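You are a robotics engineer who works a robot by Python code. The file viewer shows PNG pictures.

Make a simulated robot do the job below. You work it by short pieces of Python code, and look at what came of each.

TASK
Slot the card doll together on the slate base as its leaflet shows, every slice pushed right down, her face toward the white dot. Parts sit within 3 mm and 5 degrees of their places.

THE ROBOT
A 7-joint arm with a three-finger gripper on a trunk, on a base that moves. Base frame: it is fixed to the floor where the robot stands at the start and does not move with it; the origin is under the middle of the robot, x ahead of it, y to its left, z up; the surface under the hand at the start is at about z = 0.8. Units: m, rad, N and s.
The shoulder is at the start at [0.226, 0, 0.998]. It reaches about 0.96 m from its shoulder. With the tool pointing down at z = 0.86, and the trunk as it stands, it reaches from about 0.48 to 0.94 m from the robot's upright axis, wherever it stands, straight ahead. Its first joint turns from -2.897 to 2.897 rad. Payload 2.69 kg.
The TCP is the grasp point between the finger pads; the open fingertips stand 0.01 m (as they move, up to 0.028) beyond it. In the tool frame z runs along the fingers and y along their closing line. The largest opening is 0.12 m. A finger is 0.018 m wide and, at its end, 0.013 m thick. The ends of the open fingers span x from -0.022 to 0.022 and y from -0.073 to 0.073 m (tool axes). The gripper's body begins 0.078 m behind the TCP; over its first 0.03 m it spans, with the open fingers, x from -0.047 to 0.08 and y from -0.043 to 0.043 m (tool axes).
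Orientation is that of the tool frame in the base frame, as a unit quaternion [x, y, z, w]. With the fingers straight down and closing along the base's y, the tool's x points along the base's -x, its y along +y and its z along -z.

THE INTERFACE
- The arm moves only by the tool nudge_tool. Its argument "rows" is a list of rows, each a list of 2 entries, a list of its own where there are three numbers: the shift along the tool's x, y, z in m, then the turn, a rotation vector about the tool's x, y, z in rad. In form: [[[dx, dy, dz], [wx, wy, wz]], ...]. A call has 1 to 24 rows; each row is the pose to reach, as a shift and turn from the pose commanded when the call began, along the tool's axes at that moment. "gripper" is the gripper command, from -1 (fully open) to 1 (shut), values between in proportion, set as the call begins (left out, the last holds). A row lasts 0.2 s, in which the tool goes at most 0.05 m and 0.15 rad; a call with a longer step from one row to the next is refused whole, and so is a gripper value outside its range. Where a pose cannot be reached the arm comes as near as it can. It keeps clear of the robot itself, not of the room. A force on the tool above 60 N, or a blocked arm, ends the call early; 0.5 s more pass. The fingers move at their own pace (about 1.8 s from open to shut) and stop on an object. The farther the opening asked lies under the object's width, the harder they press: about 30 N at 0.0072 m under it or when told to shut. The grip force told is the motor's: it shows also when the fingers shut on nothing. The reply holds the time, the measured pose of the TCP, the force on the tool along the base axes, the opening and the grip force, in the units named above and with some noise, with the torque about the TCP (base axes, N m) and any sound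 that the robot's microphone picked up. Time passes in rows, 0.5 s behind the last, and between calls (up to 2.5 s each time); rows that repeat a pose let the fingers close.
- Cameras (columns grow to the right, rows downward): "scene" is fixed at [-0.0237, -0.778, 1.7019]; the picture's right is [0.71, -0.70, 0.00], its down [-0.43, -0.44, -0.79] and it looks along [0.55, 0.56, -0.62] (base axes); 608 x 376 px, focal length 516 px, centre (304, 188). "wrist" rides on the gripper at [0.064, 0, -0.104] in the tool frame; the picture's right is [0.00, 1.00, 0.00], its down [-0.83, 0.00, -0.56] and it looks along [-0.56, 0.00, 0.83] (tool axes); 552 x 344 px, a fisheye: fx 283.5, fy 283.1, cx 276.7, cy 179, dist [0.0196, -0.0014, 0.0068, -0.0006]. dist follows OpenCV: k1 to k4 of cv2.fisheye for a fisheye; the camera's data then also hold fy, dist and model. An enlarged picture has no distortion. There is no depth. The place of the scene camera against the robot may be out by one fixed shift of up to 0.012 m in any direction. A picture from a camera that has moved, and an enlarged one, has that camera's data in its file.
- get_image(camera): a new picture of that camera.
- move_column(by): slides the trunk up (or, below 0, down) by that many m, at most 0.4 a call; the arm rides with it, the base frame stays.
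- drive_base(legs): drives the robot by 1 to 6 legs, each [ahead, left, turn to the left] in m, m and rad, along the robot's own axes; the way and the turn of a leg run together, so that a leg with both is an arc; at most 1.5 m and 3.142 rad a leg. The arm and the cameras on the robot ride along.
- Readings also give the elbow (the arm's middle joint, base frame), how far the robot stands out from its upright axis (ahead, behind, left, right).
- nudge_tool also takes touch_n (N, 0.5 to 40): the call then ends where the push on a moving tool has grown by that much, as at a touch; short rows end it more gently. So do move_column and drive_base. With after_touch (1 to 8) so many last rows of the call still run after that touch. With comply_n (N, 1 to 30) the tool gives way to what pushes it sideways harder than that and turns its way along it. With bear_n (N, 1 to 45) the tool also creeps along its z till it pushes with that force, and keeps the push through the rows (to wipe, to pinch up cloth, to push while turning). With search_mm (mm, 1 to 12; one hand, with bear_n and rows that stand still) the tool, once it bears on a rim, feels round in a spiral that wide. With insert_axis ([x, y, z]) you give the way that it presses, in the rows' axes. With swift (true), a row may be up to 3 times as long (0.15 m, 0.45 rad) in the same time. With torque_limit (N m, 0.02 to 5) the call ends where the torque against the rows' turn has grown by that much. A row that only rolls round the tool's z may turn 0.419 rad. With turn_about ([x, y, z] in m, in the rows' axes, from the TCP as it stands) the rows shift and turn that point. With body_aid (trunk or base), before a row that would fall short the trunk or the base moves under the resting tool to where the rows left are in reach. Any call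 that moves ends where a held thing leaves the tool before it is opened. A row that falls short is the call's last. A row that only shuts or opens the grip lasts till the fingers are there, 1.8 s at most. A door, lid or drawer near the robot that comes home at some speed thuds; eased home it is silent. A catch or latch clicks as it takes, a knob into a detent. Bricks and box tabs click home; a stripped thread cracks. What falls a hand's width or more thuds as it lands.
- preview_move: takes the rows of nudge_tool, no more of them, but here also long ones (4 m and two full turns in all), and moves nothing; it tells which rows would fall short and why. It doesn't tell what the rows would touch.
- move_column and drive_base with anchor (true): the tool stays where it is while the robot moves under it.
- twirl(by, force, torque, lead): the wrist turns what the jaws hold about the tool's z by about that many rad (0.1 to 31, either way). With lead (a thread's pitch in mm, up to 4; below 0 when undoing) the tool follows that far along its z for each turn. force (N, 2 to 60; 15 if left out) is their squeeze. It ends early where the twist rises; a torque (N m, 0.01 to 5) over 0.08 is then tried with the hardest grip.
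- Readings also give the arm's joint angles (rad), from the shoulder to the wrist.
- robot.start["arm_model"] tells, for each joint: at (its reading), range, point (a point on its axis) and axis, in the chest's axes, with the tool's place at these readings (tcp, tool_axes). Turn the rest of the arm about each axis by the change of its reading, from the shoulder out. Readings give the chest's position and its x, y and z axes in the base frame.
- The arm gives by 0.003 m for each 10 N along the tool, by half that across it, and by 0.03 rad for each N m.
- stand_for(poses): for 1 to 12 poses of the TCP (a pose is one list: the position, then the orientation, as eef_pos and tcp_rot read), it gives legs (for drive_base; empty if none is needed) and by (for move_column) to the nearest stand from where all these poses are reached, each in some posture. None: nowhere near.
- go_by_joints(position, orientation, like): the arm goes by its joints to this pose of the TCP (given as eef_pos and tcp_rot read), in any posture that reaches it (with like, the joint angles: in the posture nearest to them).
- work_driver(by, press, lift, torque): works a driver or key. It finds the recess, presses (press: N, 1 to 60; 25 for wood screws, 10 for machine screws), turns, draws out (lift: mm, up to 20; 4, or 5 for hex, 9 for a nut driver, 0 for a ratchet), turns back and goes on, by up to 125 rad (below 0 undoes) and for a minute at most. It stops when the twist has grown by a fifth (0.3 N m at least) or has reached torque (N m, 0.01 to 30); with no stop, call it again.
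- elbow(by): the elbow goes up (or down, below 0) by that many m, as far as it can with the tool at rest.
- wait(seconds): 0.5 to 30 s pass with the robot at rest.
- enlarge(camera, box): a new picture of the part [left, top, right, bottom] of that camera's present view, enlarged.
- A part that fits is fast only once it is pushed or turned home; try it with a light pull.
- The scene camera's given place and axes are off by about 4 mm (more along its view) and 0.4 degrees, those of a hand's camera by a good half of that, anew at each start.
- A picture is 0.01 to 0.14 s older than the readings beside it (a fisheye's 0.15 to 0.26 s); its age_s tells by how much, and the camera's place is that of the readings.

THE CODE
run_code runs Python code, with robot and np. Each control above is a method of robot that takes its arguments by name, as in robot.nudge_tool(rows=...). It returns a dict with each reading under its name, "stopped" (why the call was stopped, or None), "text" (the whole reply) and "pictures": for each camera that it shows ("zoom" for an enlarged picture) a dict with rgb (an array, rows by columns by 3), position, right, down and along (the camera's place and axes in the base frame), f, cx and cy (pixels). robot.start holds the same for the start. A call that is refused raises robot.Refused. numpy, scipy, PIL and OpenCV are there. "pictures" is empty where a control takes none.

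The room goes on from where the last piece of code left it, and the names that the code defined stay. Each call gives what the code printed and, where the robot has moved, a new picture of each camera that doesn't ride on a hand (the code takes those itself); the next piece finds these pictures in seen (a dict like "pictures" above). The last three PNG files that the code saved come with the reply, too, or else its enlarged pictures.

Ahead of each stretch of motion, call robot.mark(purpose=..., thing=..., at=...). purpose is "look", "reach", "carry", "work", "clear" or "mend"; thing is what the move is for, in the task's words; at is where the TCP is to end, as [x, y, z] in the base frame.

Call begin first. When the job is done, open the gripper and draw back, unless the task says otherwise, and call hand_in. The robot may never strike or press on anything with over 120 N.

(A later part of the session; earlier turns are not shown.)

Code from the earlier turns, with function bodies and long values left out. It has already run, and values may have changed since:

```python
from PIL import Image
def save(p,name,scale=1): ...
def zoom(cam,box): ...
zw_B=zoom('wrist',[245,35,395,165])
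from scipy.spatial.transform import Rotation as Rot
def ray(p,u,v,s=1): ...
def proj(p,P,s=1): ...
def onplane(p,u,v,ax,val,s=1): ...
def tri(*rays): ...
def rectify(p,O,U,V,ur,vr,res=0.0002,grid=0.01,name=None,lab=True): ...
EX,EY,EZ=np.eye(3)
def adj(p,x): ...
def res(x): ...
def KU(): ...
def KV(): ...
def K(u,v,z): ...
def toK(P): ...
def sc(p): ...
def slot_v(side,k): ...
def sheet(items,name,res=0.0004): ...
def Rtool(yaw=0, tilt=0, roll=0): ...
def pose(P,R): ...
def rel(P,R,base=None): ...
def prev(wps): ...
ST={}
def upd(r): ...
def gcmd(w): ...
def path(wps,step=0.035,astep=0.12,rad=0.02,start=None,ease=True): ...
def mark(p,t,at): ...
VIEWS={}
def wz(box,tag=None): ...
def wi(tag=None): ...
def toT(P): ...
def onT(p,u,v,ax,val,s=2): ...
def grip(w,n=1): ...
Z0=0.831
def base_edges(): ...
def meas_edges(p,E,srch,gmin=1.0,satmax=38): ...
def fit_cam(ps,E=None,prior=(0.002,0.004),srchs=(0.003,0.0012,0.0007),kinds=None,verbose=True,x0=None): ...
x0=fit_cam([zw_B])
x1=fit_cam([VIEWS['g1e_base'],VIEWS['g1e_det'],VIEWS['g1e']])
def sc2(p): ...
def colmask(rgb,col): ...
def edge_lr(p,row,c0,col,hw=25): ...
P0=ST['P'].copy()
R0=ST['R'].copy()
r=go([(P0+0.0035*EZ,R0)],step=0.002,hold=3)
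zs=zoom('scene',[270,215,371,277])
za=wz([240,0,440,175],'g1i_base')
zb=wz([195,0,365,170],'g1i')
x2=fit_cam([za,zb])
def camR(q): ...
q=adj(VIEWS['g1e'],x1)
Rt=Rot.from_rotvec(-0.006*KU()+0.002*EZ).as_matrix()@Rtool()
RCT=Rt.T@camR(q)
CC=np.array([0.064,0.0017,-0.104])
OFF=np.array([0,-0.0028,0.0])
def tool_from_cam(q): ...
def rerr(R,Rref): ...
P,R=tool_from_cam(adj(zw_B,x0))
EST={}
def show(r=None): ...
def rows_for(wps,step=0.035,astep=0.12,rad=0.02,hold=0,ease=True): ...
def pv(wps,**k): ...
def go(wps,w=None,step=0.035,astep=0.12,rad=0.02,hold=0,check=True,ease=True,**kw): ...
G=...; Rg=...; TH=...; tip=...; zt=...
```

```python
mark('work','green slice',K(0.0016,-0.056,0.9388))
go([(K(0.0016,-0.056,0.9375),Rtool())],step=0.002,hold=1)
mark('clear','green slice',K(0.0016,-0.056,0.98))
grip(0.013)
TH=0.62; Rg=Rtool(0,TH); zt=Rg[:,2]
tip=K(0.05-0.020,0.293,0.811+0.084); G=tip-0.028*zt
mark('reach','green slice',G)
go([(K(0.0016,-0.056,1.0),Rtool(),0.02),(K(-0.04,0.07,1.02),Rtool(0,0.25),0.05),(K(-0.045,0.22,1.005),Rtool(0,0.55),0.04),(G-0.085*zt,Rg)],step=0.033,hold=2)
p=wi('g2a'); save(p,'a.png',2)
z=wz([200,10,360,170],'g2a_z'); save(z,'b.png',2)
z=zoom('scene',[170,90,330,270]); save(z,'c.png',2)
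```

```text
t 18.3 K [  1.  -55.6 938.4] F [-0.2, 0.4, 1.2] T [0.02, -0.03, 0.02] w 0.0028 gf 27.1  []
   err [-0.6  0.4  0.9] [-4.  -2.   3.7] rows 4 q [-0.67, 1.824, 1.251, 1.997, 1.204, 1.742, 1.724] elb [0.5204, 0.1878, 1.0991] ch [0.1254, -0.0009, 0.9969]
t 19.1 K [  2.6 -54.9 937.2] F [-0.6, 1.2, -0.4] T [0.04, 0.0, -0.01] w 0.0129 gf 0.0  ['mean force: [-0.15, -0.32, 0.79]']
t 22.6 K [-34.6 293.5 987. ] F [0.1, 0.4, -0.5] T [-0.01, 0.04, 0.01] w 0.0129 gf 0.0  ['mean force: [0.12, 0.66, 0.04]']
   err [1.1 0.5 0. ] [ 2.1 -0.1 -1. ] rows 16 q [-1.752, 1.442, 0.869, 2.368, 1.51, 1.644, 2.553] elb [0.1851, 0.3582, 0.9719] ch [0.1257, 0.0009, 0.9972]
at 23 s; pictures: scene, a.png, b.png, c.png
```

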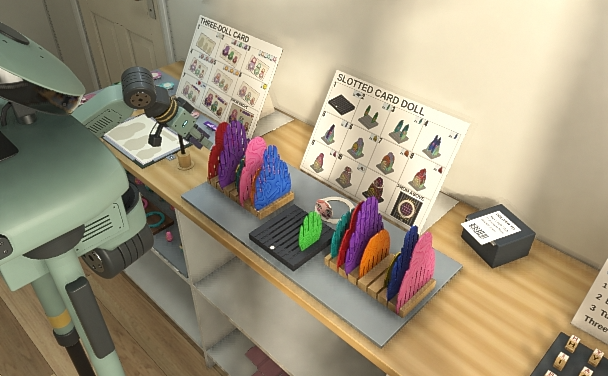

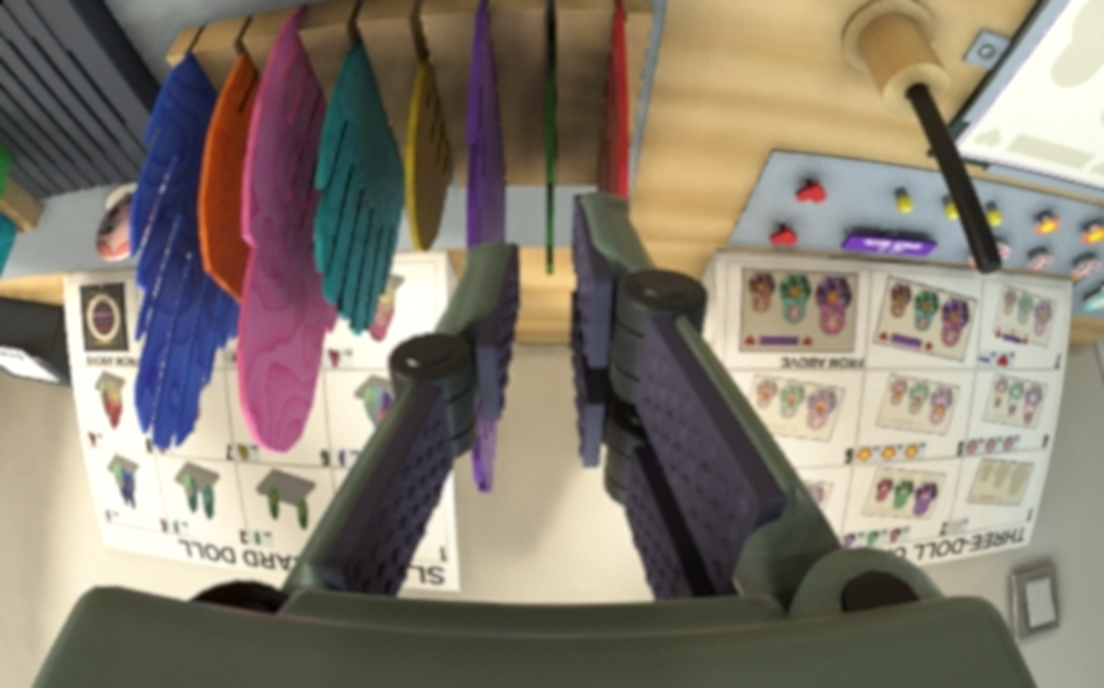

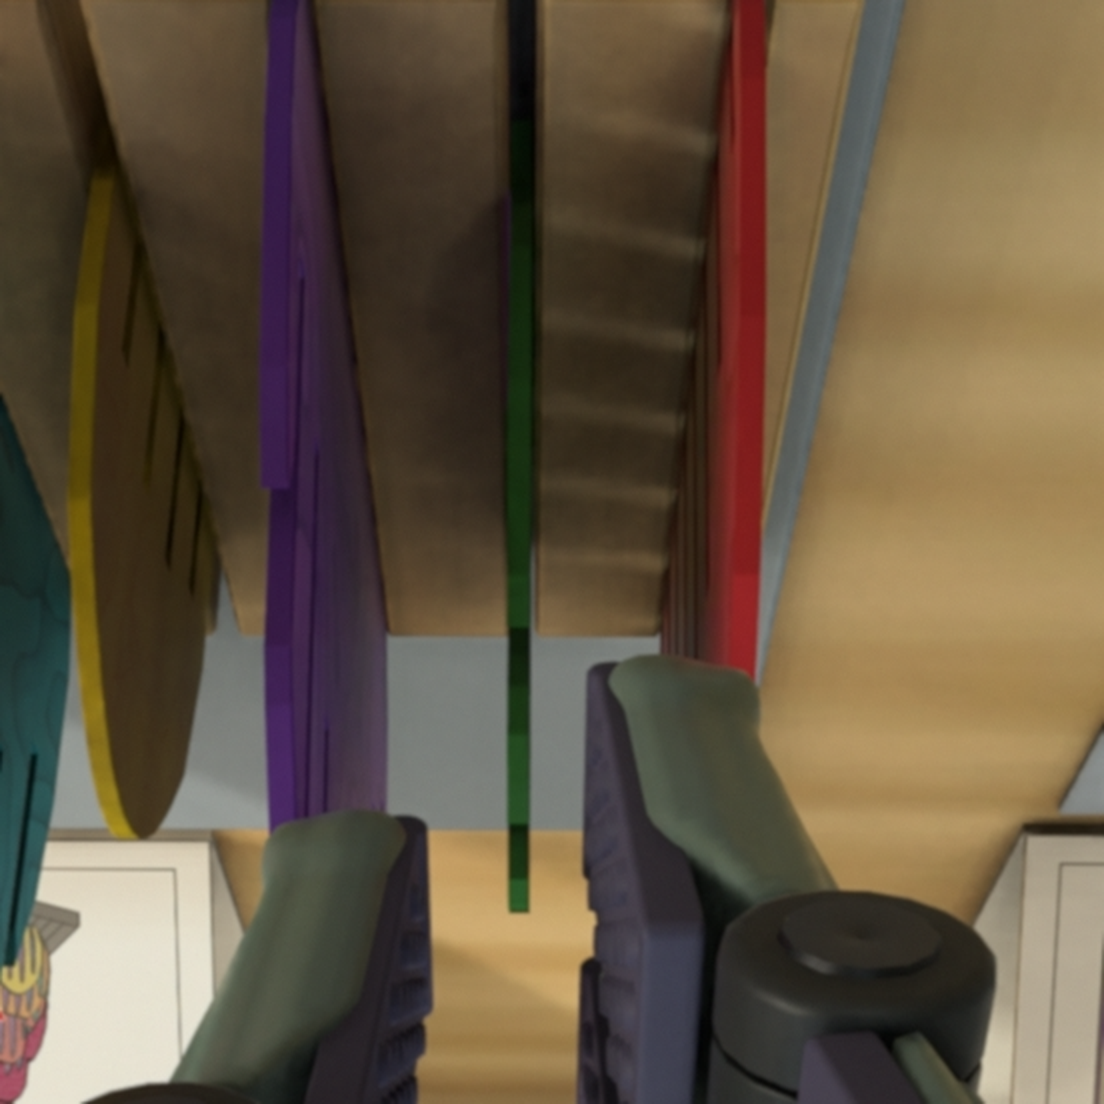

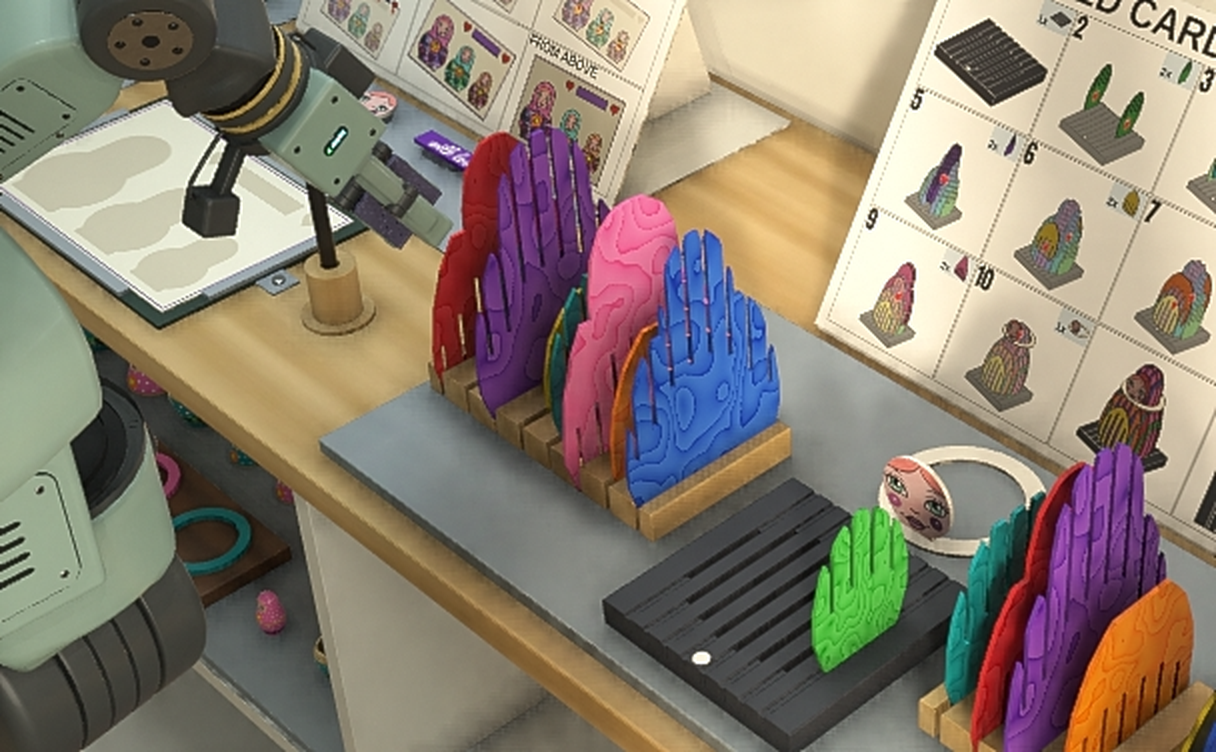

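```python
def withpose(p,P=None,R=None):
    P=EST['P'] if P is None else P; R=EST['R'] if R is None else R
    q=dict(p); M=R@RCT; q['position']=P+R@CC; q['right'],q['down'],q['along']=M[:,0],M[:,1],M[:,2]; return q
q=withpose(VIEWS['g2a_z'])
def kp(q,u,v,ax,val,s=2):
    o,d=ray(q,u,v,s); o=toK(o); d=np.array([d@KU(),d@KV(),d[2]]); return ((o+d*(val-o[ax])/d[ax])*1000).round(1)
print('cam',toK(q['position']))
print('green top',kp(q,519,911,2,0.923),'green mid',kp(q,520,400,0,0.016),'green low',kp(q,521,125,0,0.02))
print('rack gap',kp(q,522,20,2,0.833),kp(q,522,634,2,0.833))
print('purple +v edge',kp(q,285,487,0,-0.009),kp(q,295,800,0,0.002))
print('red -v edge',kp(q,738,100,0,-0.016),kp(q,733,573,0,0.0))
z=wz([215,150,300,260]); q2=withpose(z); save(z,'a.png',1)
q3=withpose(VIEWS['g2a']); print('purple top',kp(q3,484,488,2,1.02))
```

```text
cam [-0.1482  0.2947  1.0344]
green top [ 52.  294.4 923. ] green mid [ 16.  294.3 869.4] green low [ 20.  294.2 815.3]
rack gap [ -7.3 294.4 833. ] [108.4 294.7 833. ]
purple +v edge [ -9.  269.6 906.5] [  2.  270.9 937.8]
red -v edge [-16.  318.6 858. ] [  0.  317.8 909.8]
purple top [ -38.2  281.8 1020. ]
at 23 s; pictures: a.png
```

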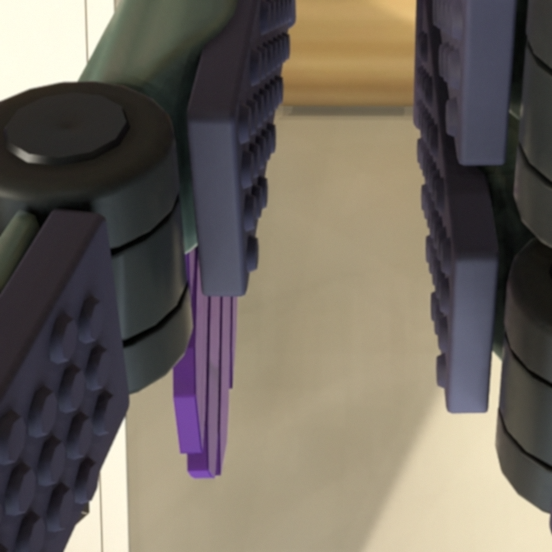

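```python
G=G+0.0013*KV()
go([(G-0.024*zt,Rg)],w=0.008,step=0.02,hold=2)
z=wz([200,10,360,170],'g2b_z'); save(z,'a.png',2)
z=zoom('scene',[175,100,275,185]); save(z,'b.png',2)
```

```text
t 24.1 K [ -0.4 294.1 937.6] F [0.7, -0.5, -0.6] T [-0.02, 0.0, 0.0] w 0.0079 gf 0.0  ['mean force: [0.46, 0.23, -0.26]']
   err [-0.2 -0.2  0.3] [ 2.1  4.3 -1. ] rows 7 q [-1.719, 1.377, 1.03, 2.368, 1.681, 1.58, 2.564] elb [0.2031, 0.3586, 0.9432] ch [0.1257, 0.0009, 0.9972]
at 24 s; pictures: scene, a.png, b.png
```

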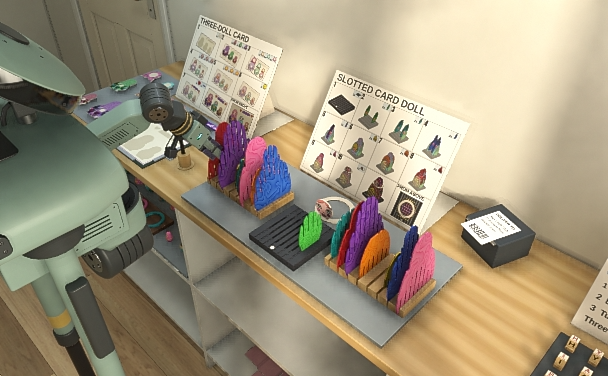

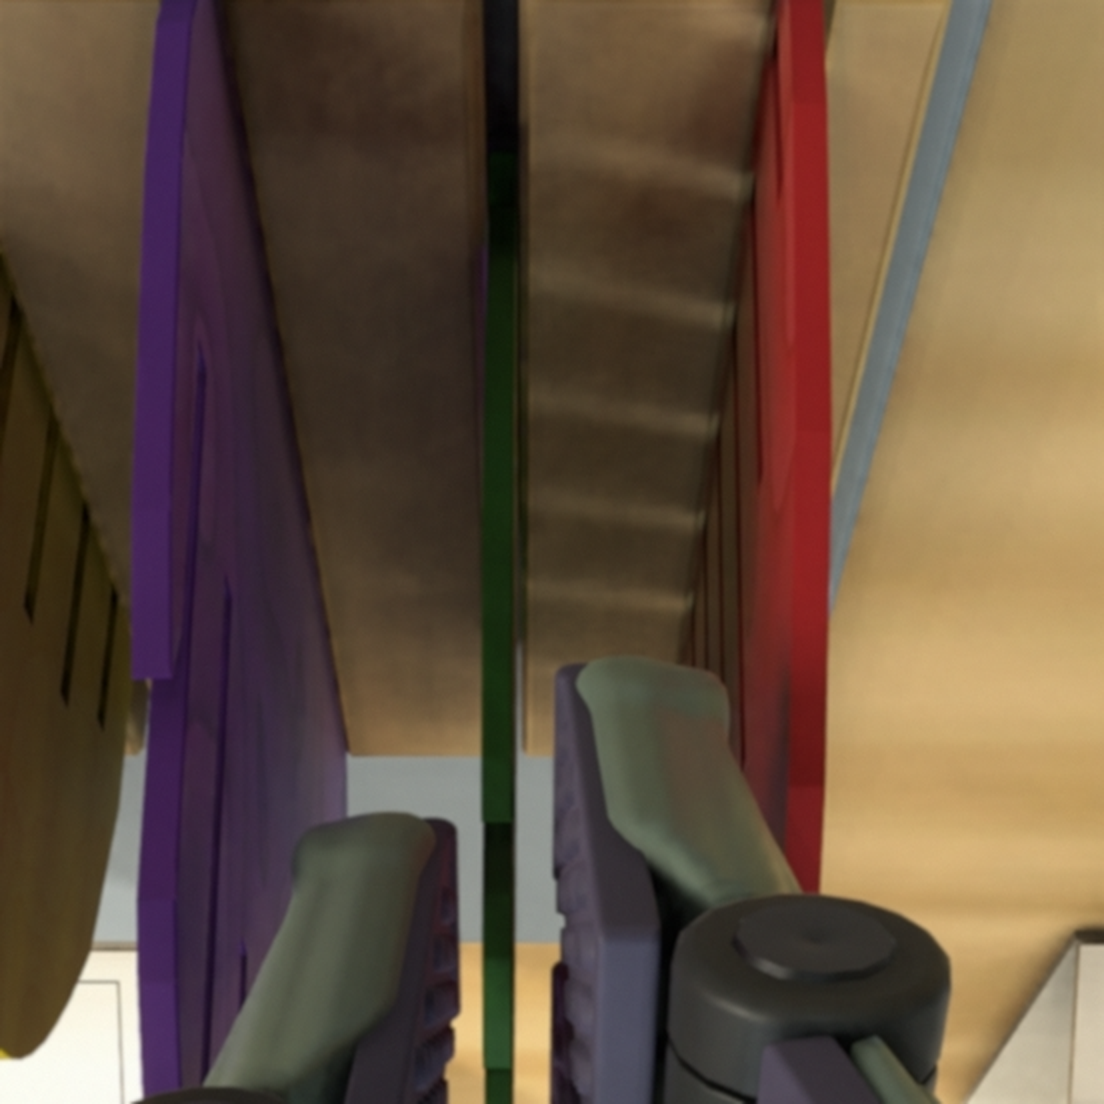

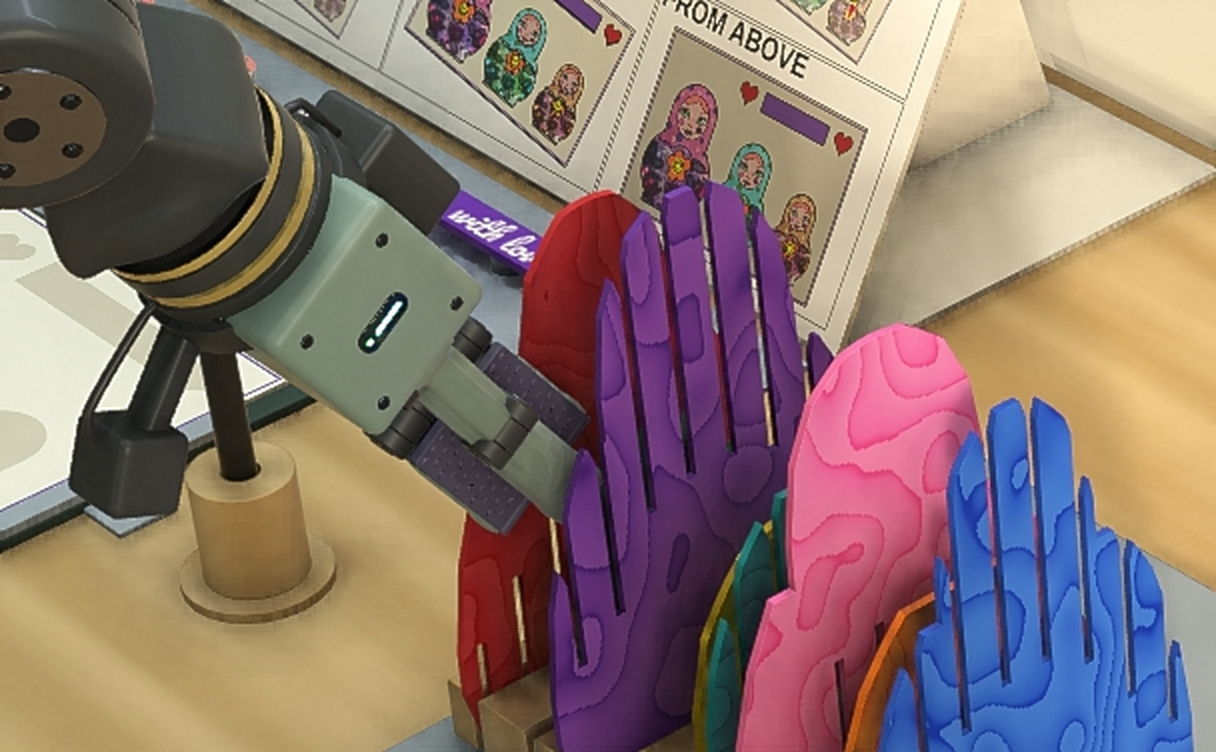

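```python
G=G-0.0008*KV()
go([(G,Rg)],step=0.008,hold=1)
grip(0)
z=wz([200,10,360,170],'g2c_z'); save(z,'a.png',2)
```

```text
t 25.6 K [ 13.6 293.2 917.9] F [0.1, 0.2, -0.7] T [0.02, 0.0, -0.01] w 0.0079 gf 0.0  []
   err [-0.1 -0.3  0.1] [ 2.1  2.4 -1. ] rows 6 q [-1.703, 1.356, 1.091, 2.36, 1.744, 1.553, 2.566] elb [0.211, 0.356, 0.9355] ch [0.1257, 0.0009, 0.9972]
t 26.4 K [ 13.7 293.2 917.8] F [0.1, -0.9, 0.3] T [0.0, 0.01, -0.03] w 0.0031 gf 27.8  ['mean force: [-0.04, 0.03, 0.3]']
at 26 s; pictures: scene, a.png
```

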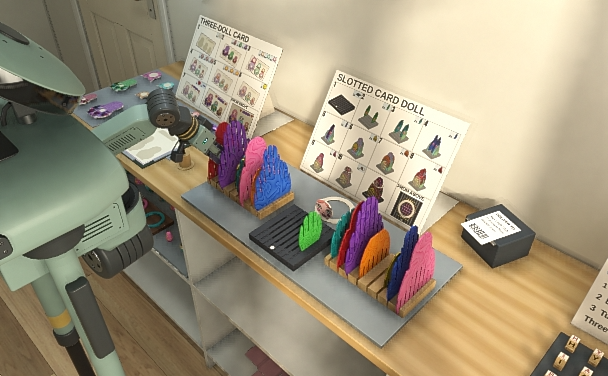

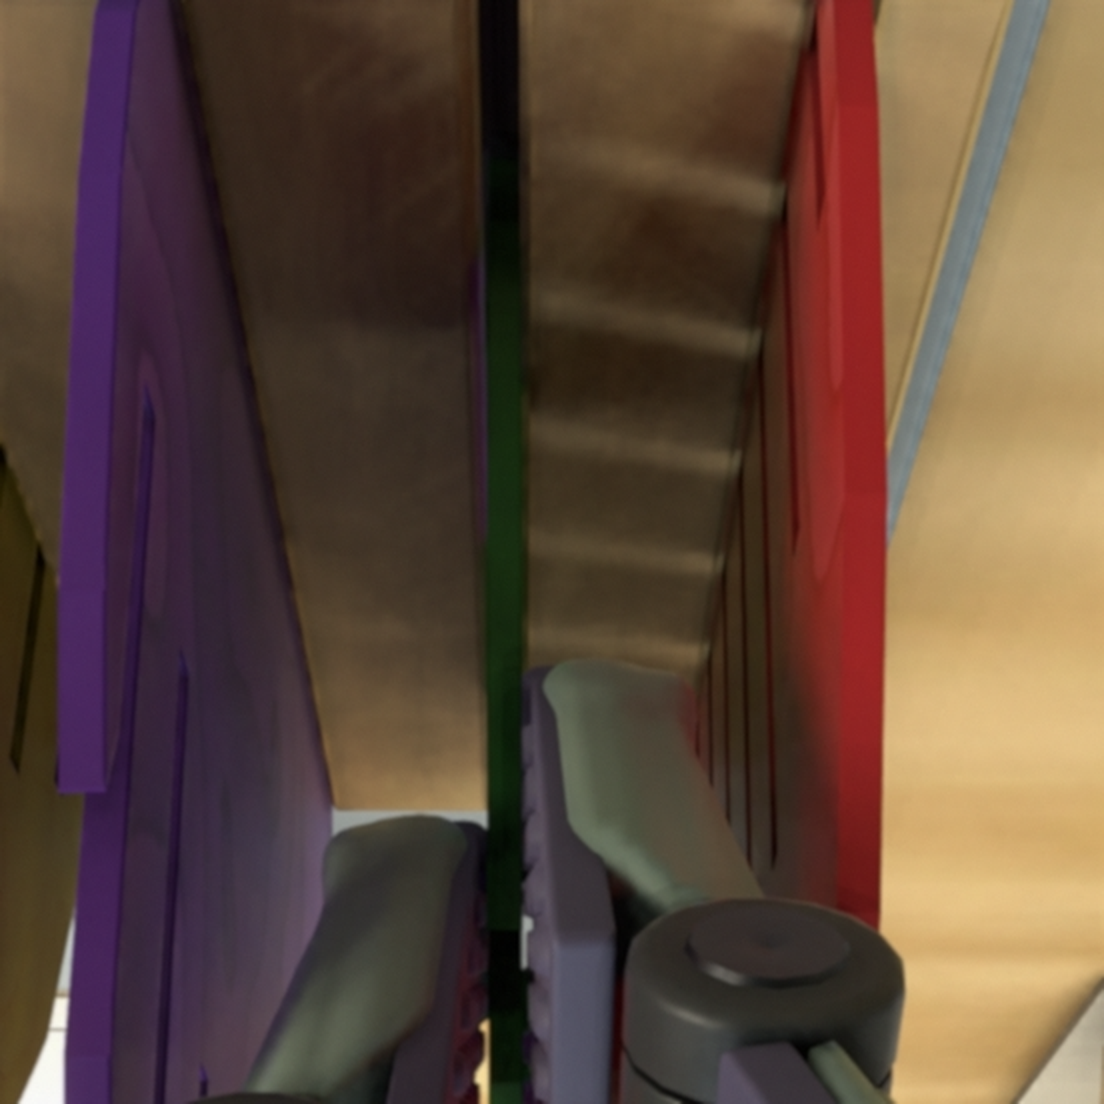

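```python
G=EST['P'].copy()
H=K(-0.0363,0.056,0.9458)
mark('carry','green slice',H)
A=G-0.095*KU()+0.14*EZ
go([(G-0.008*KU()+0.028*EZ,Rg,0.012),(A,Rg,0.04),(A-0.19*KV(),Rg,0.04),(H+0.1*EZ,Rg)],step=0.03)
r=robot.move_column(by=-0.1); upd(r); show(r); EST['P']=EST['P']-0.1*EZ; print(r['chest position'],r['elbow'])
r=robot.wait(seconds=0.5); upd(r); show(r)
p=wi('g2d'); save(p,'a.png',2)
z=wz([190,0,370,170],'g2d_z'); save(z,'b.png',2)
z=zoom('scene',[235,180,336,262]); VIEWS['g2d_s']=z; save(z,'c.png',2)
```

```text
t 29.8 K [ -36.    57.3 1045.3] F [0.0, 0.9, -1.0] T [-0.02, 0.05, -0.02] w 0.0031 gf 27.4  []
   err [ 0.3  1.3 -0.5] [1.5 4.3 0.9] rows 15 q [-1.239, 1.96, 0.785, 2.417, 1.332, 1.611, 1.778] elb [0.3554, 0.3004, 1.1608] ch [0.1253, -0.0005, 0.998]
t 31.6 K [-36.1  56.4 946.7] F [0.1, 0.1, -0.1] T [0.01, -0.01, 0.02] w 0.0031 gf 27.4  []
[0.1266, -0.0001, 0.897] [0.3533, 0.2989, 1.0552]
t 32.1 K [-36.   56.5 946.2] F [0.6, -0.5, 0.7] T [0.04, 0.03, -0.02] w 0.0031 gf 27.1  ['mean force: [0.22, 0.17, -0.8]']
at 32 s; pictures: scene, a.png, b.png, c.png
```

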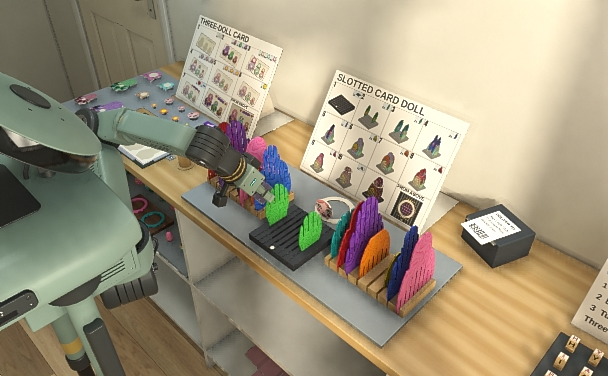

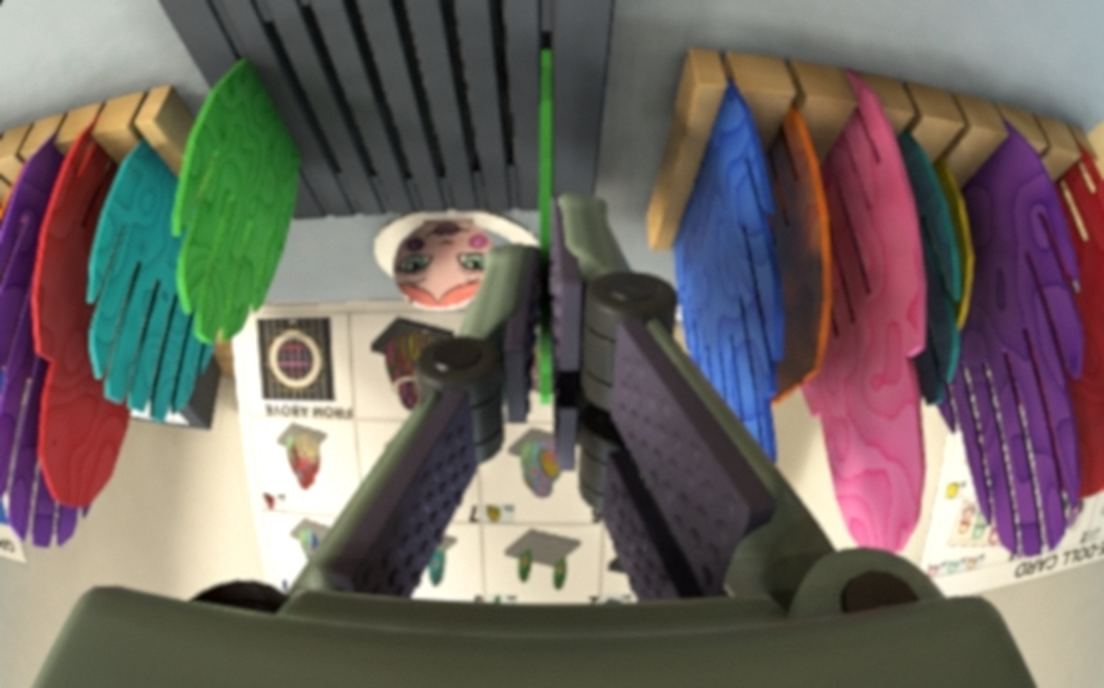

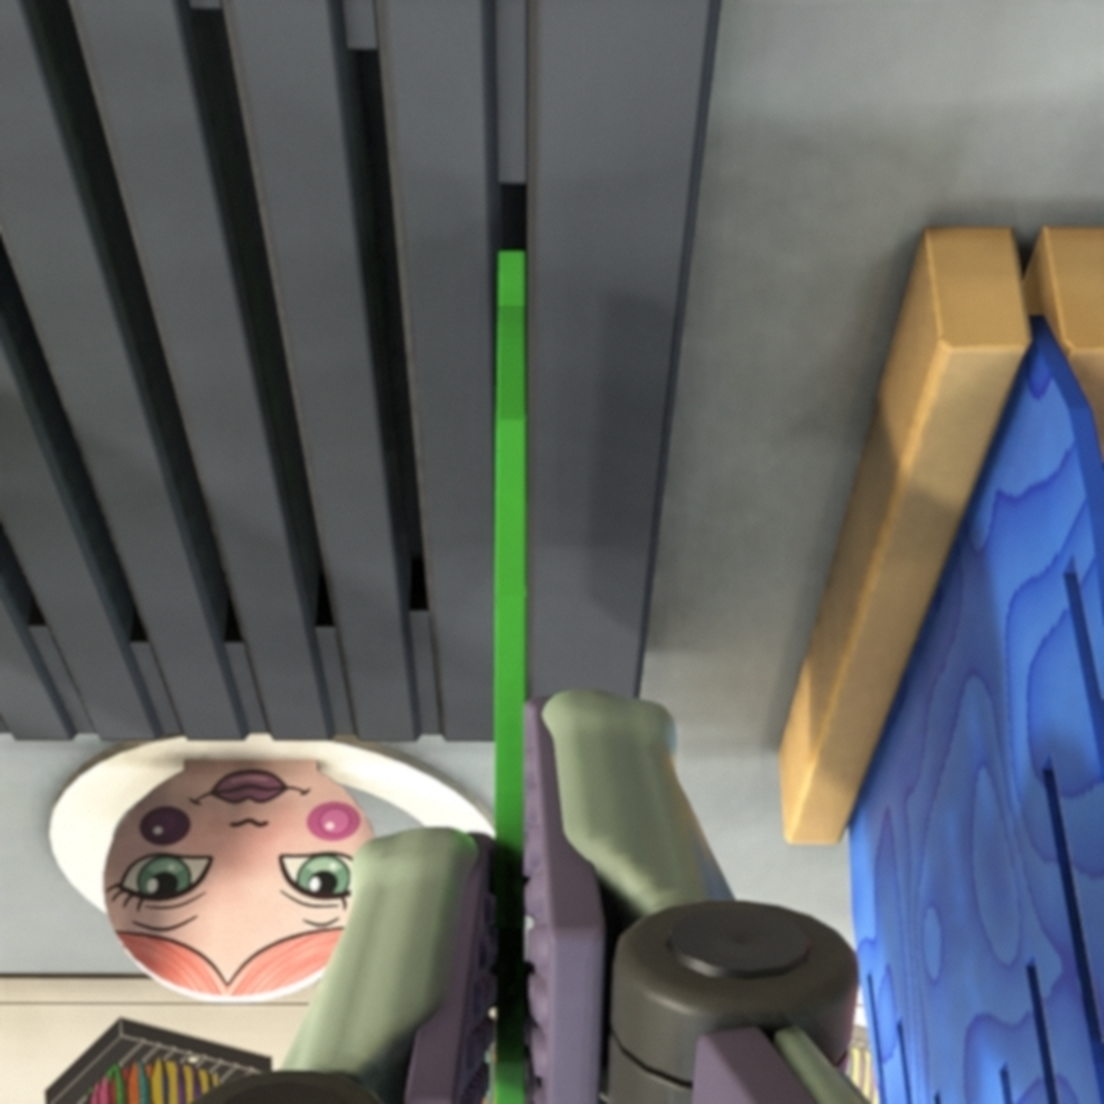

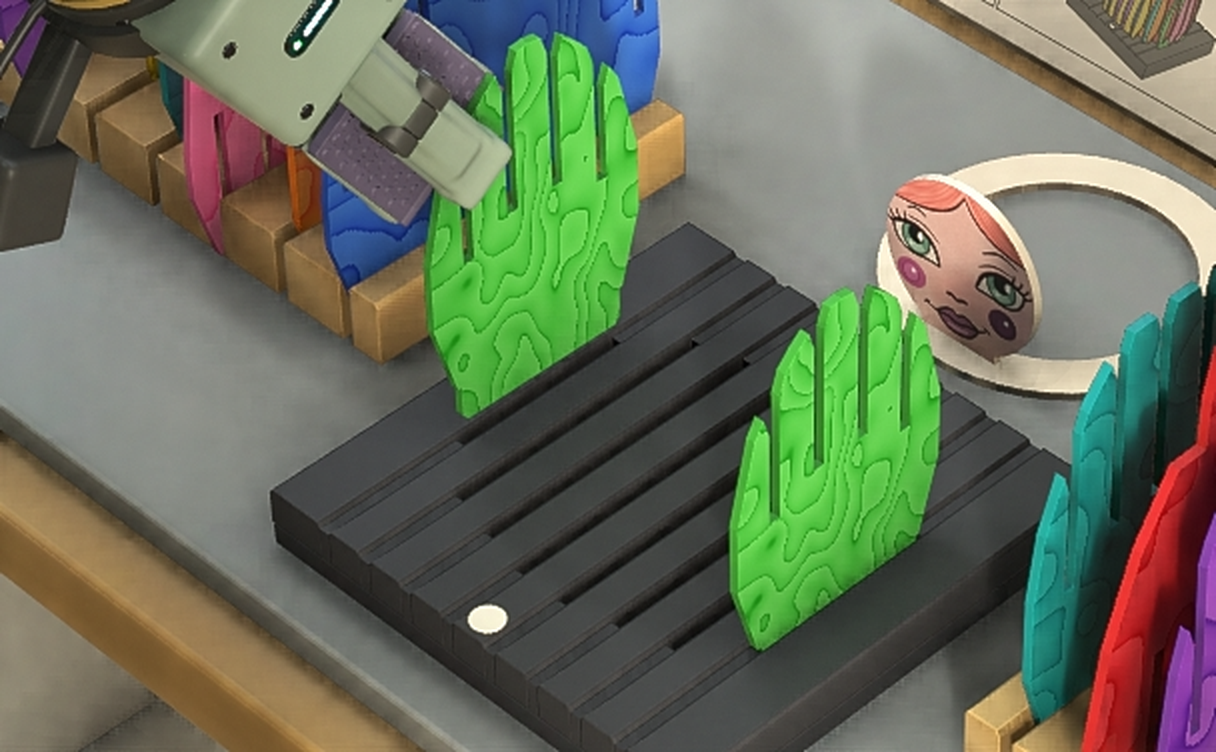

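```python
zs=VIEWS['g2d_s']
rectify(sc2(zs),K(0,-0.0575,Z0),KU(),EZ,(-0.045,0.045),(0.125,-0.005),res=0.00015,grid=0.005,name='t1.jpg')
rectify(sc2(zs),K(0,0.0545,Z0),KU(),EZ,(-0.045,0.045),(0.125,-0.005),res=0.00015,grid=0.005,name='t2.jpg')
save(np.hstack([np.array(Image.open('t%d.jpg'%i)) for i in (1,2)]),'a.png')
za=wz([110,0,320,125]); zb=VIEWS['g2d_z']
x=fit_cam([withpose(za),withpose(zb)]); q=adj(withpose(zb),x); P,R=tool_from_cam(q); print(toK(P),rerr(R,Rg))
for zz in (0.839,0.840,0.841): print('tab corner',kp(q,511.5,251,2,zz))
print(kp(q,511,418,2,0.875),kp(q,510,597,2,0.897))
```

```text
fit [-1.57 -0.51  1.14  4.36  1.51 -2.07] {np.str_('side'): (32, 0.09, 0.09), np.str_('fb'): (13, -0.02, 0.19), np.str_('dot'): (9, 0.03, 0.05), np.str_('ch'): (177, 0.01, 0.06), np.str_('end'): (20, -0.0, 0.07)}
[-0.038   0.0555  0.9468] [ 4.4  1.4 -2.1]
tab corner [-27.9  55.9 839. ]
tab corner [-28.7  55.9 840. ]
tab corner [-29.4  55.9 841. ]
[-37.8  56.  875. ] [-37.3  55.9 897. ]
at 32 s; pictures: a.png
```

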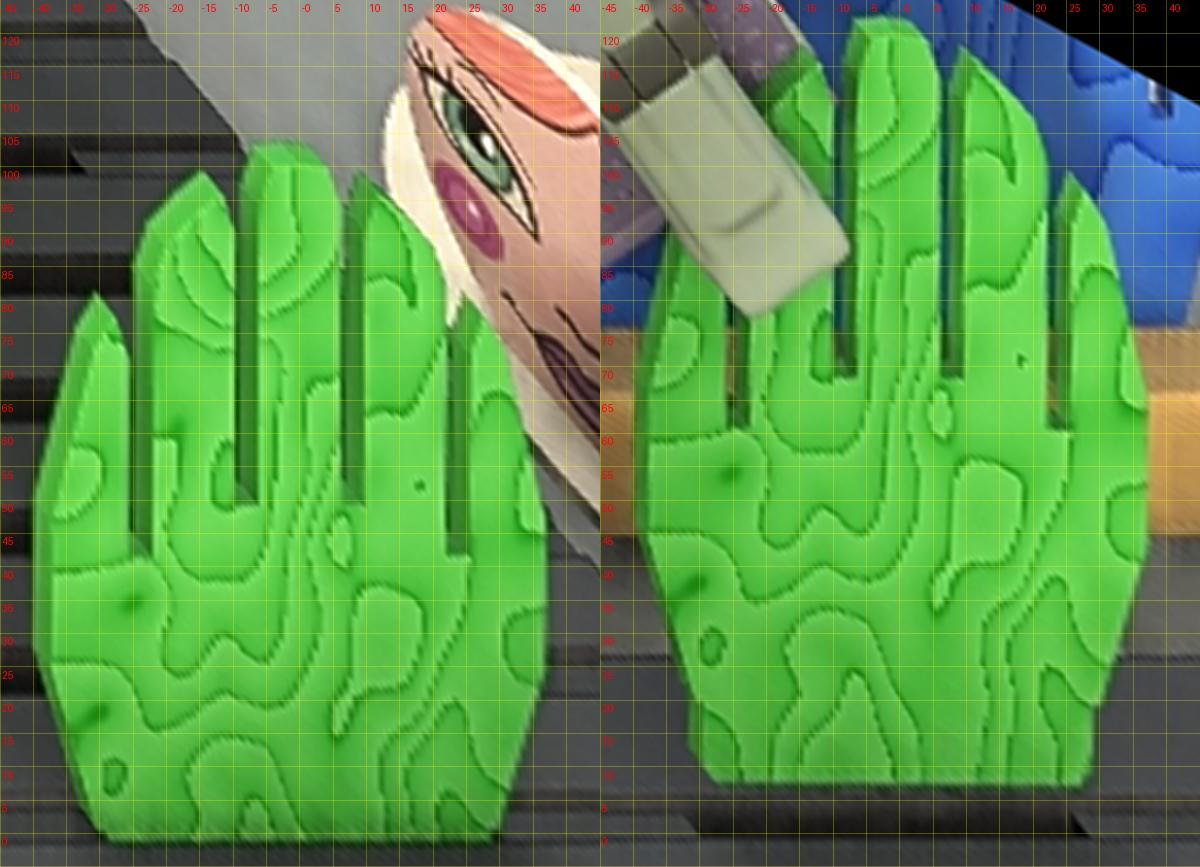

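```python
EST['P'],EST['R']=P,R
P0=P.copy(); R0=R.copy(); tgt=P0+0.0003*KU()+0.0001*KV()
mark('work','green slice',tgt-0.0193*EZ)
r=go([(tgt-0.004*EZ,R0,0.002),(tgt-0.0235*EZ,R0)],step=0.003,touch_n=9,hold=1)
zs=zoom('scene',[235,180,336,262])
rectify(sc2(zs),K(0,0.0545,Z0),KU(),EZ,(-0.045,0.045),(0.06,-0.005),res=0.00015,grid=0.005,name='a.png')
print(toK(EST['P'])-toK(P0))
```

```text
t 34.6 K [-36.3  56.4 927.4] F [-0.4, -0.4, 0.9] T [0.0, 0.02, -0.02] w 0.0031 gf 27.2 STOP stopped in row 10: the force on the tool changed by as much as was ask []
   err [1.4 0.8 4.1] [-3.  -3.5  2.9] rows 10 q [-1.246, 1.943, 0.82, 2.463, 1.37, 1.585, 1.754] elb [0.3571, 0.3027, 1.0494] ch [0.1266, -0.0001, 0.8968]
[ 0.0003  0.0001 -0.0194]
at 35 s; pictures: scene, a.png
```

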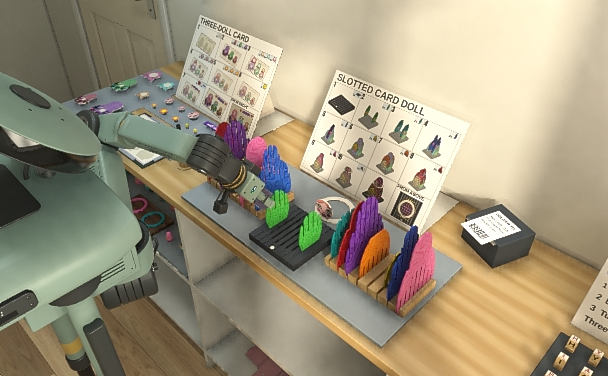

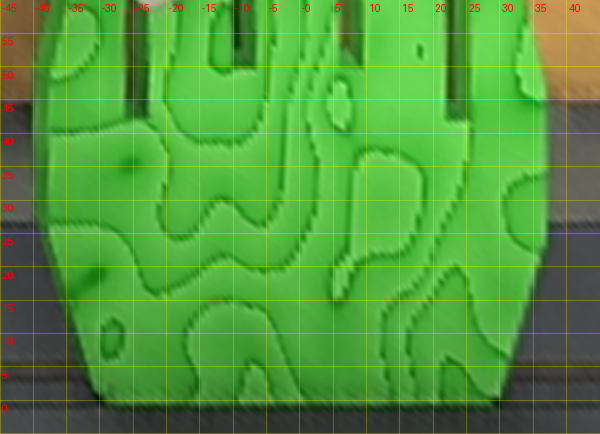

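```python
def tp(p,u,v,ax,val,s=2):
    q=withpose(p,np.zeros(3),np.eye(3)); o,d=ray(q,u,v,s); return ((o+d*(val-o[ax])/d[ax])*1000).round(1)
p=VIEWS['g2d']
print('root cap',tp(p,878,597,0,0.024),tp(p,878,597,0,0.022),'kn',tp(p,632,292,0,0.024),tp(p,672,300,0,0.022))
print('link outer',[tp(p,*uv,0,0.02) for uv in ((660,325),(720,405),(800,490))])
print('single',tp(p,420,370,0,0.009),[tp(p,*uv,0,0.007) for uv in ((440,395),(370,475),(295,575))])
print('tips',tp(VIEWS['g2d_z'],530,700,0,0.022),tp(VIEWS['g2d_z'],673,720,0,0.020),tp(VIEWS['g2d_z'],356,850,0,0.007),tp(VIEWS['g2d_z'],492,838,0,0.009))
z=wz([0,30,230,280],'g2e_R'); x=fit_cam([withpose(wz([110,0,320,125]))]); q=adj(withpose(z),x)
ims=[]
for k in (0,1,2):
    rectify(q,K(0.05,slot_v(-1,k)+0.0015,0.811),KU(),EZ,(-0.08,0.08),(0.22,-0.005),res=0.0004,name='t.jpg'); ims.append(np.array(Image.open('t.jpg')))
save(np.hstack(ims),'a.png')
z=wz([330,10,552,290],'g2e_L'); q=adj(withpose(z),x); ims=[]
for k in (0,2,5):
    rectify(q,K(0.05,slot_v(1,k)-0.0015,0.811),KU(),EZ,(-0.08,0.08),(0.22,-0.005),res=0.0004,name='t.jpg'); ims.append(np.array(Image.open('t.jpg')))
save(np.hstack(ims),'b.png')
```

```text
root cap [ 24.   30.1 -81.3] [ 22.   31.6 -80.2] kn [ 24.   14.3 -25.6] [ 22.   21.2 -24.3]
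link outer [array([ 20. ,  18.6, -28.9]), array([ 20. ,  23.3, -48.9]), array([ 20. ,  29.2, -64.2])]
single [  9.  -20.8 -25.7] [array([  7. , -16.7, -30. ]), array([  7. , -24.1, -49.1]), array([  7. , -29.8, -67.3])]
tips [22.   2.2 29.3] [20.  15.5 29.9] [  7.  -14.8  29.7] [ 9.  -1.4 28.1]
fit [-0.3   0.15 -0.24  0.08 -3.94  0.56] {np.str_('side'): (15, 0.12, 0.12), np.str_('fb'): (6, 0.03, 0.43), np.str_('dot'): (12, 0.07, 0.07), np.str_('ch'): (115, 0.01, 0.05), np.str_('end'): (12, -0.01, 0.06)}
at 35 s; pictures: a.png, b.png
```

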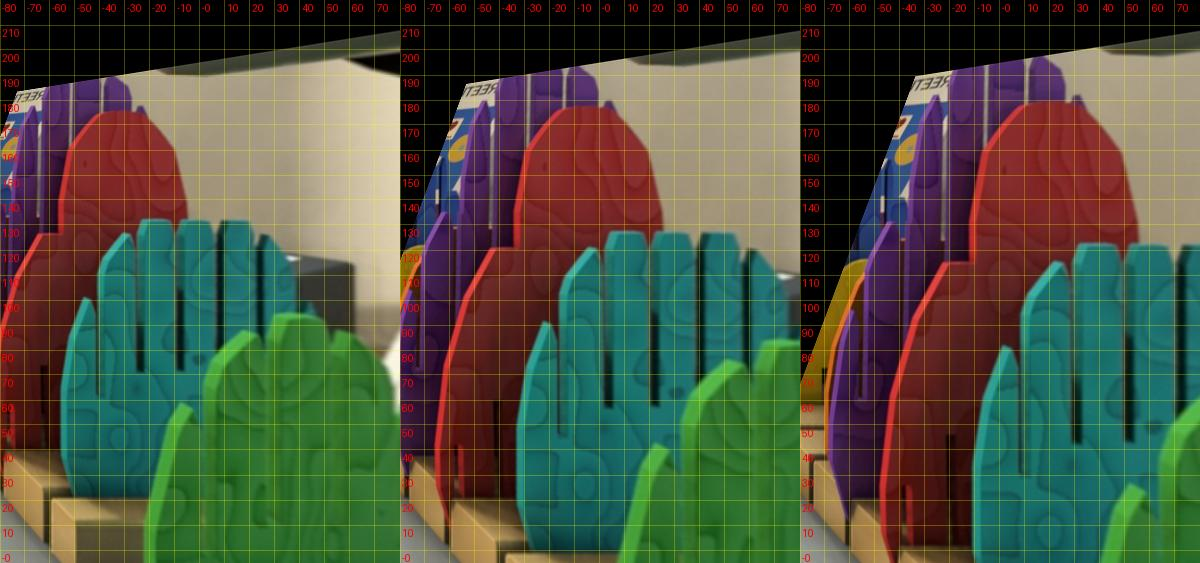

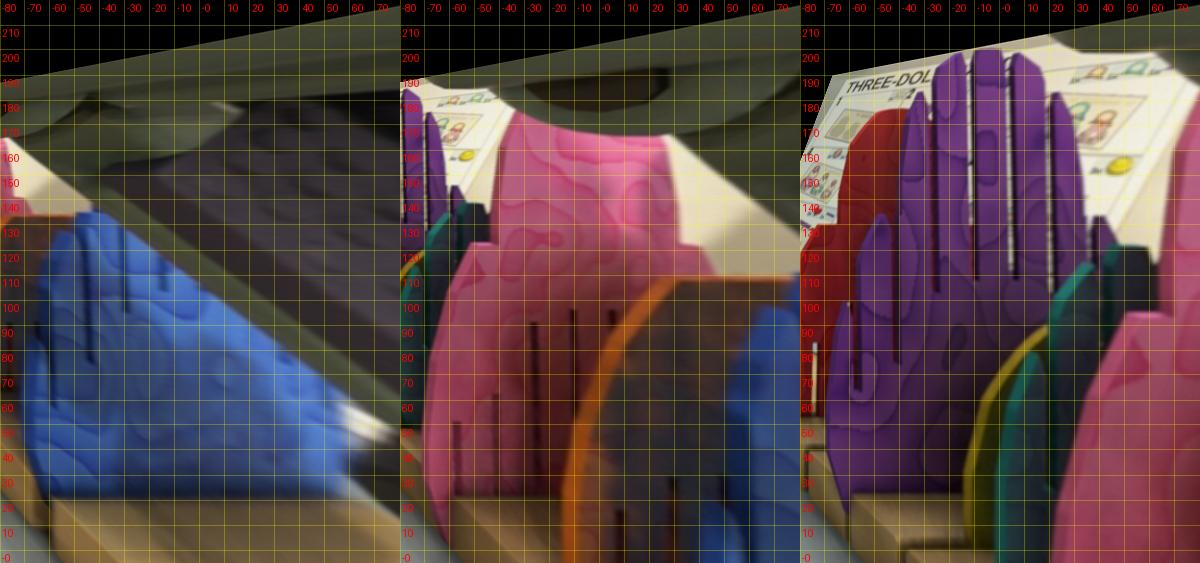

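```python
EST['P'],EST['R']=tool_from_cam(q); print(toK(EST['P']),rerr(EST['R'],Rg))
mark('clear','green slice',EST['P']+0.13*EZ)
grip(0.010)
r=robot.move_column(by=0.13); upd(r); show(r); EST['P']=EST['P']+0.13*EZ; print(r['chest position'],r['trunk travel left (down, up)'])
def gp(side,k,du,h,tilt,dv=0):
    R=Rtool(0,tilt); return K(0.05+du,slot_v(side,k)+dv,0.811+h)-0.028*R[:,2],R
G,Rg=gp(1,3,-0.020,0.115,0.45); zt=Rg[:,2]
mark('reach','teal slice',G)
go([(K(-0.03,0.17,1.05),Rtool(0,0.5),0.04),(G-0.065*zt,Rg)],step=0.03,hold=2)
z=wz([190,0,370,170],'t1a'); save(z,'a.png',2)
z=wz([170,120,350,260],'t1a2'); save(z,'b.png',1)
```

```text
[-0.0378  0.0558  0.9276] [ 4.4 -2.5 -1.5]
t 35.1 K [-36.3  56.4 927.4] F [-0.2, 0.3, 0.4] T [-0.02, 0.0, -0.01] w 0.0103 gf 0.1  ['mean force: [-0.22, -0.16, -0.07]']
t 37.3 K [ -36.1   56.2 1055.1] F [0.4, -0.1, 0.7] T [0.02, 0.0, 0.01] w 0.0103 gf 0.1  []
[0.1255, 0.0001, 1.0274] [-0.604, 0.009]
t 39.1 K [  -8.8  208.  1007.9] F [-0.5, -0.4, -0.1] T [0.0, 0.02, 0.0] w 0.0103 gf 0.0  ['mean force: [0.22, 0.35, 0.14]']
   err [ 1.6 -1.  -1.8] [-7.9  0.4  2.4] rows 9 q [-1.511, 1.628, 0.955, 2.334, 1.438, 1.674, 2.272] elb [0.2751, 0.3531, 1.0706] ch [0.1254, 0.0001, 1.0275]
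at 39 s; pictures: scene, a.png, b.png
```

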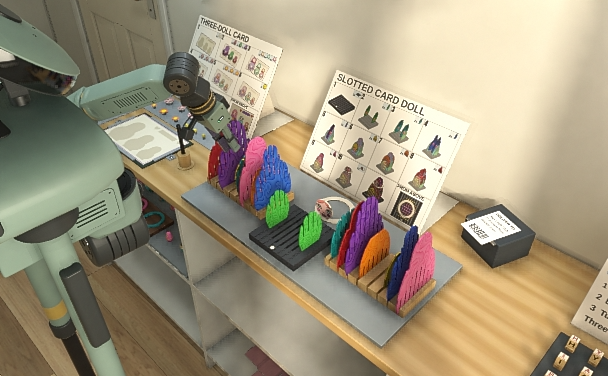

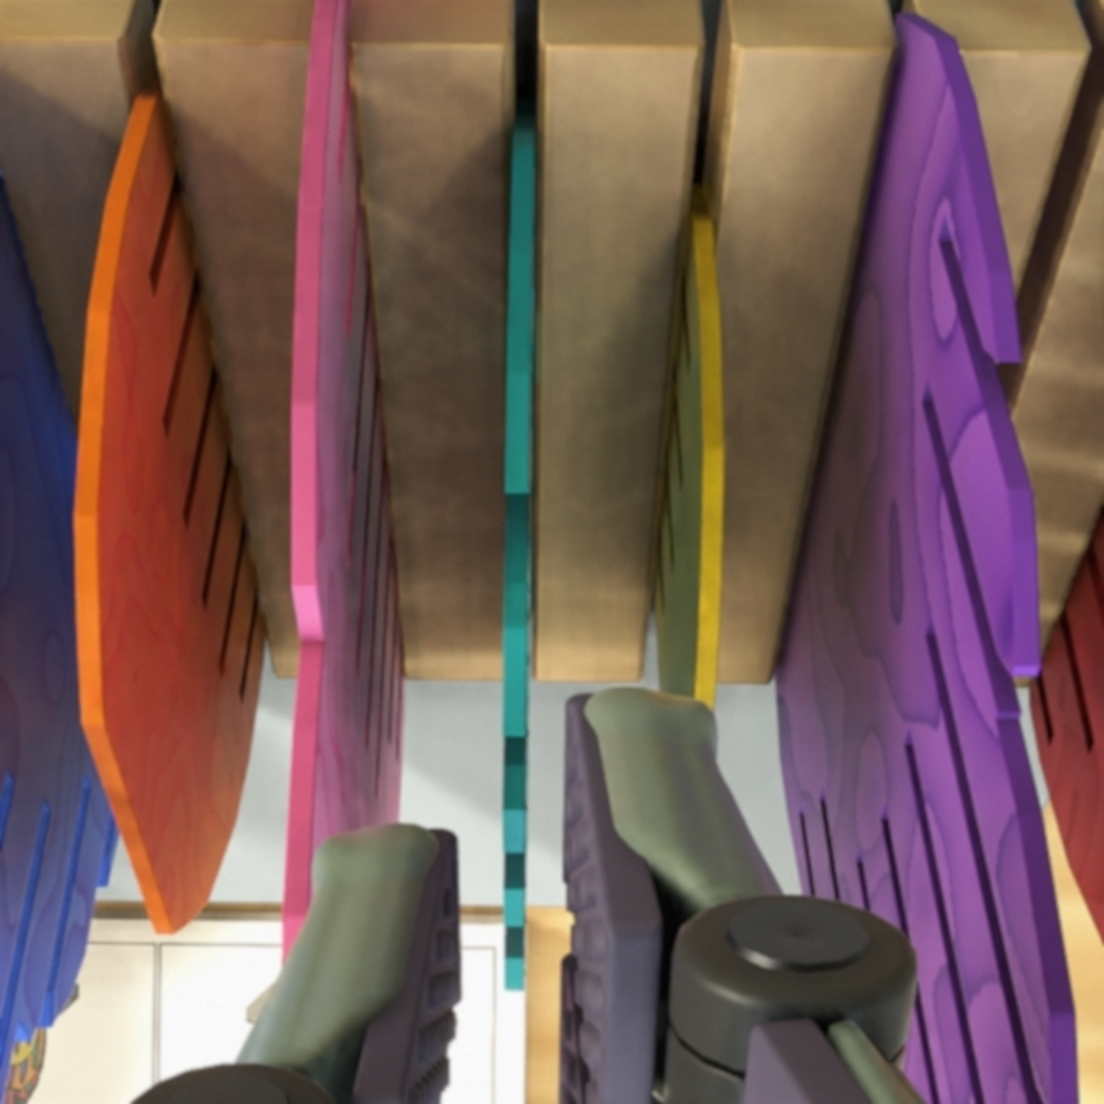

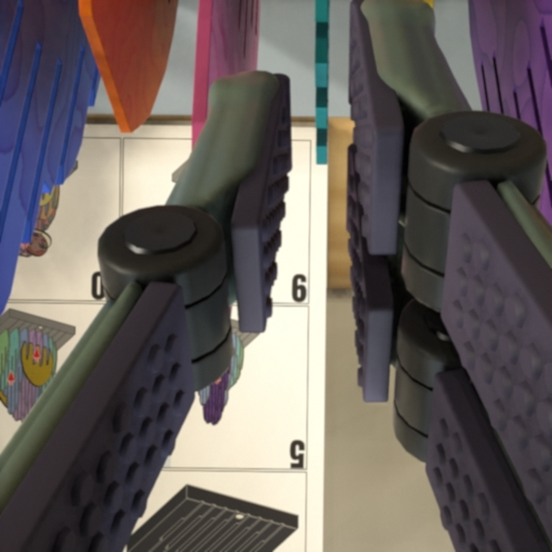

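```python
DR=Rot.from_rotvec([0.002,0,0.001]).as_matrix()   # vision tool frame vs reading, in tool axes
def from_reading(): return ST['P']+OFF, ST['R']@DR
for nm,(P,R) in (('est',(EST['P'],EST['R'])),('read',from_reading())):
    q=withpose(VIEWS['t1a'],P,R)
    print(nm,toK(P),'teal',kp(q,515,737,2,0.937),kp(q,515,850,2,0.943),kp(q,514,988,2,0.943),kp(q,522,130,0,0.003))
    print('  gap',kp(q,526,45,2,0.833),kp(q,519,680,2,0.833),'front',kp(q,165,38,2,0.833),kp(q,1085,48,2,0.833),'pink',kp(q,325,641,2,0.934),kp(q,310,900,0,0.017))
```

```text
est [-0.0105  0.209   1.0097] teal [ 23.4 209.4 937. ] [ 38.3 209.4 943. ] [ 70.1 209.2 943. ] [  3.  209.9 828.7]
  gap [-10.3 210.5 833. ] [109.3 209.4 833. ] front [-10.8 158.2 833. ] [-10.4 291.7 833. ] pink [ 10.6 186.2 934. ] [ 17.  186.3 969.2]
read [-0.0088  0.208   1.0079] teal [ 23.2 207.9 937. ] [ 37.8 207.9 943. ] [ 69.1 207.7 943. ] [  3.  207.3 830.2]
  gap [ -9.5 207.9 833. ] [109.2 206.9 833. ] front [ -9.8 156.  833. ] [-10.  288.3 833. ] pink [ 10.8 184.9 934. ] [ 17.  185.3 968.9]
at 39 s; pictures: none, as the robot has not moved
```

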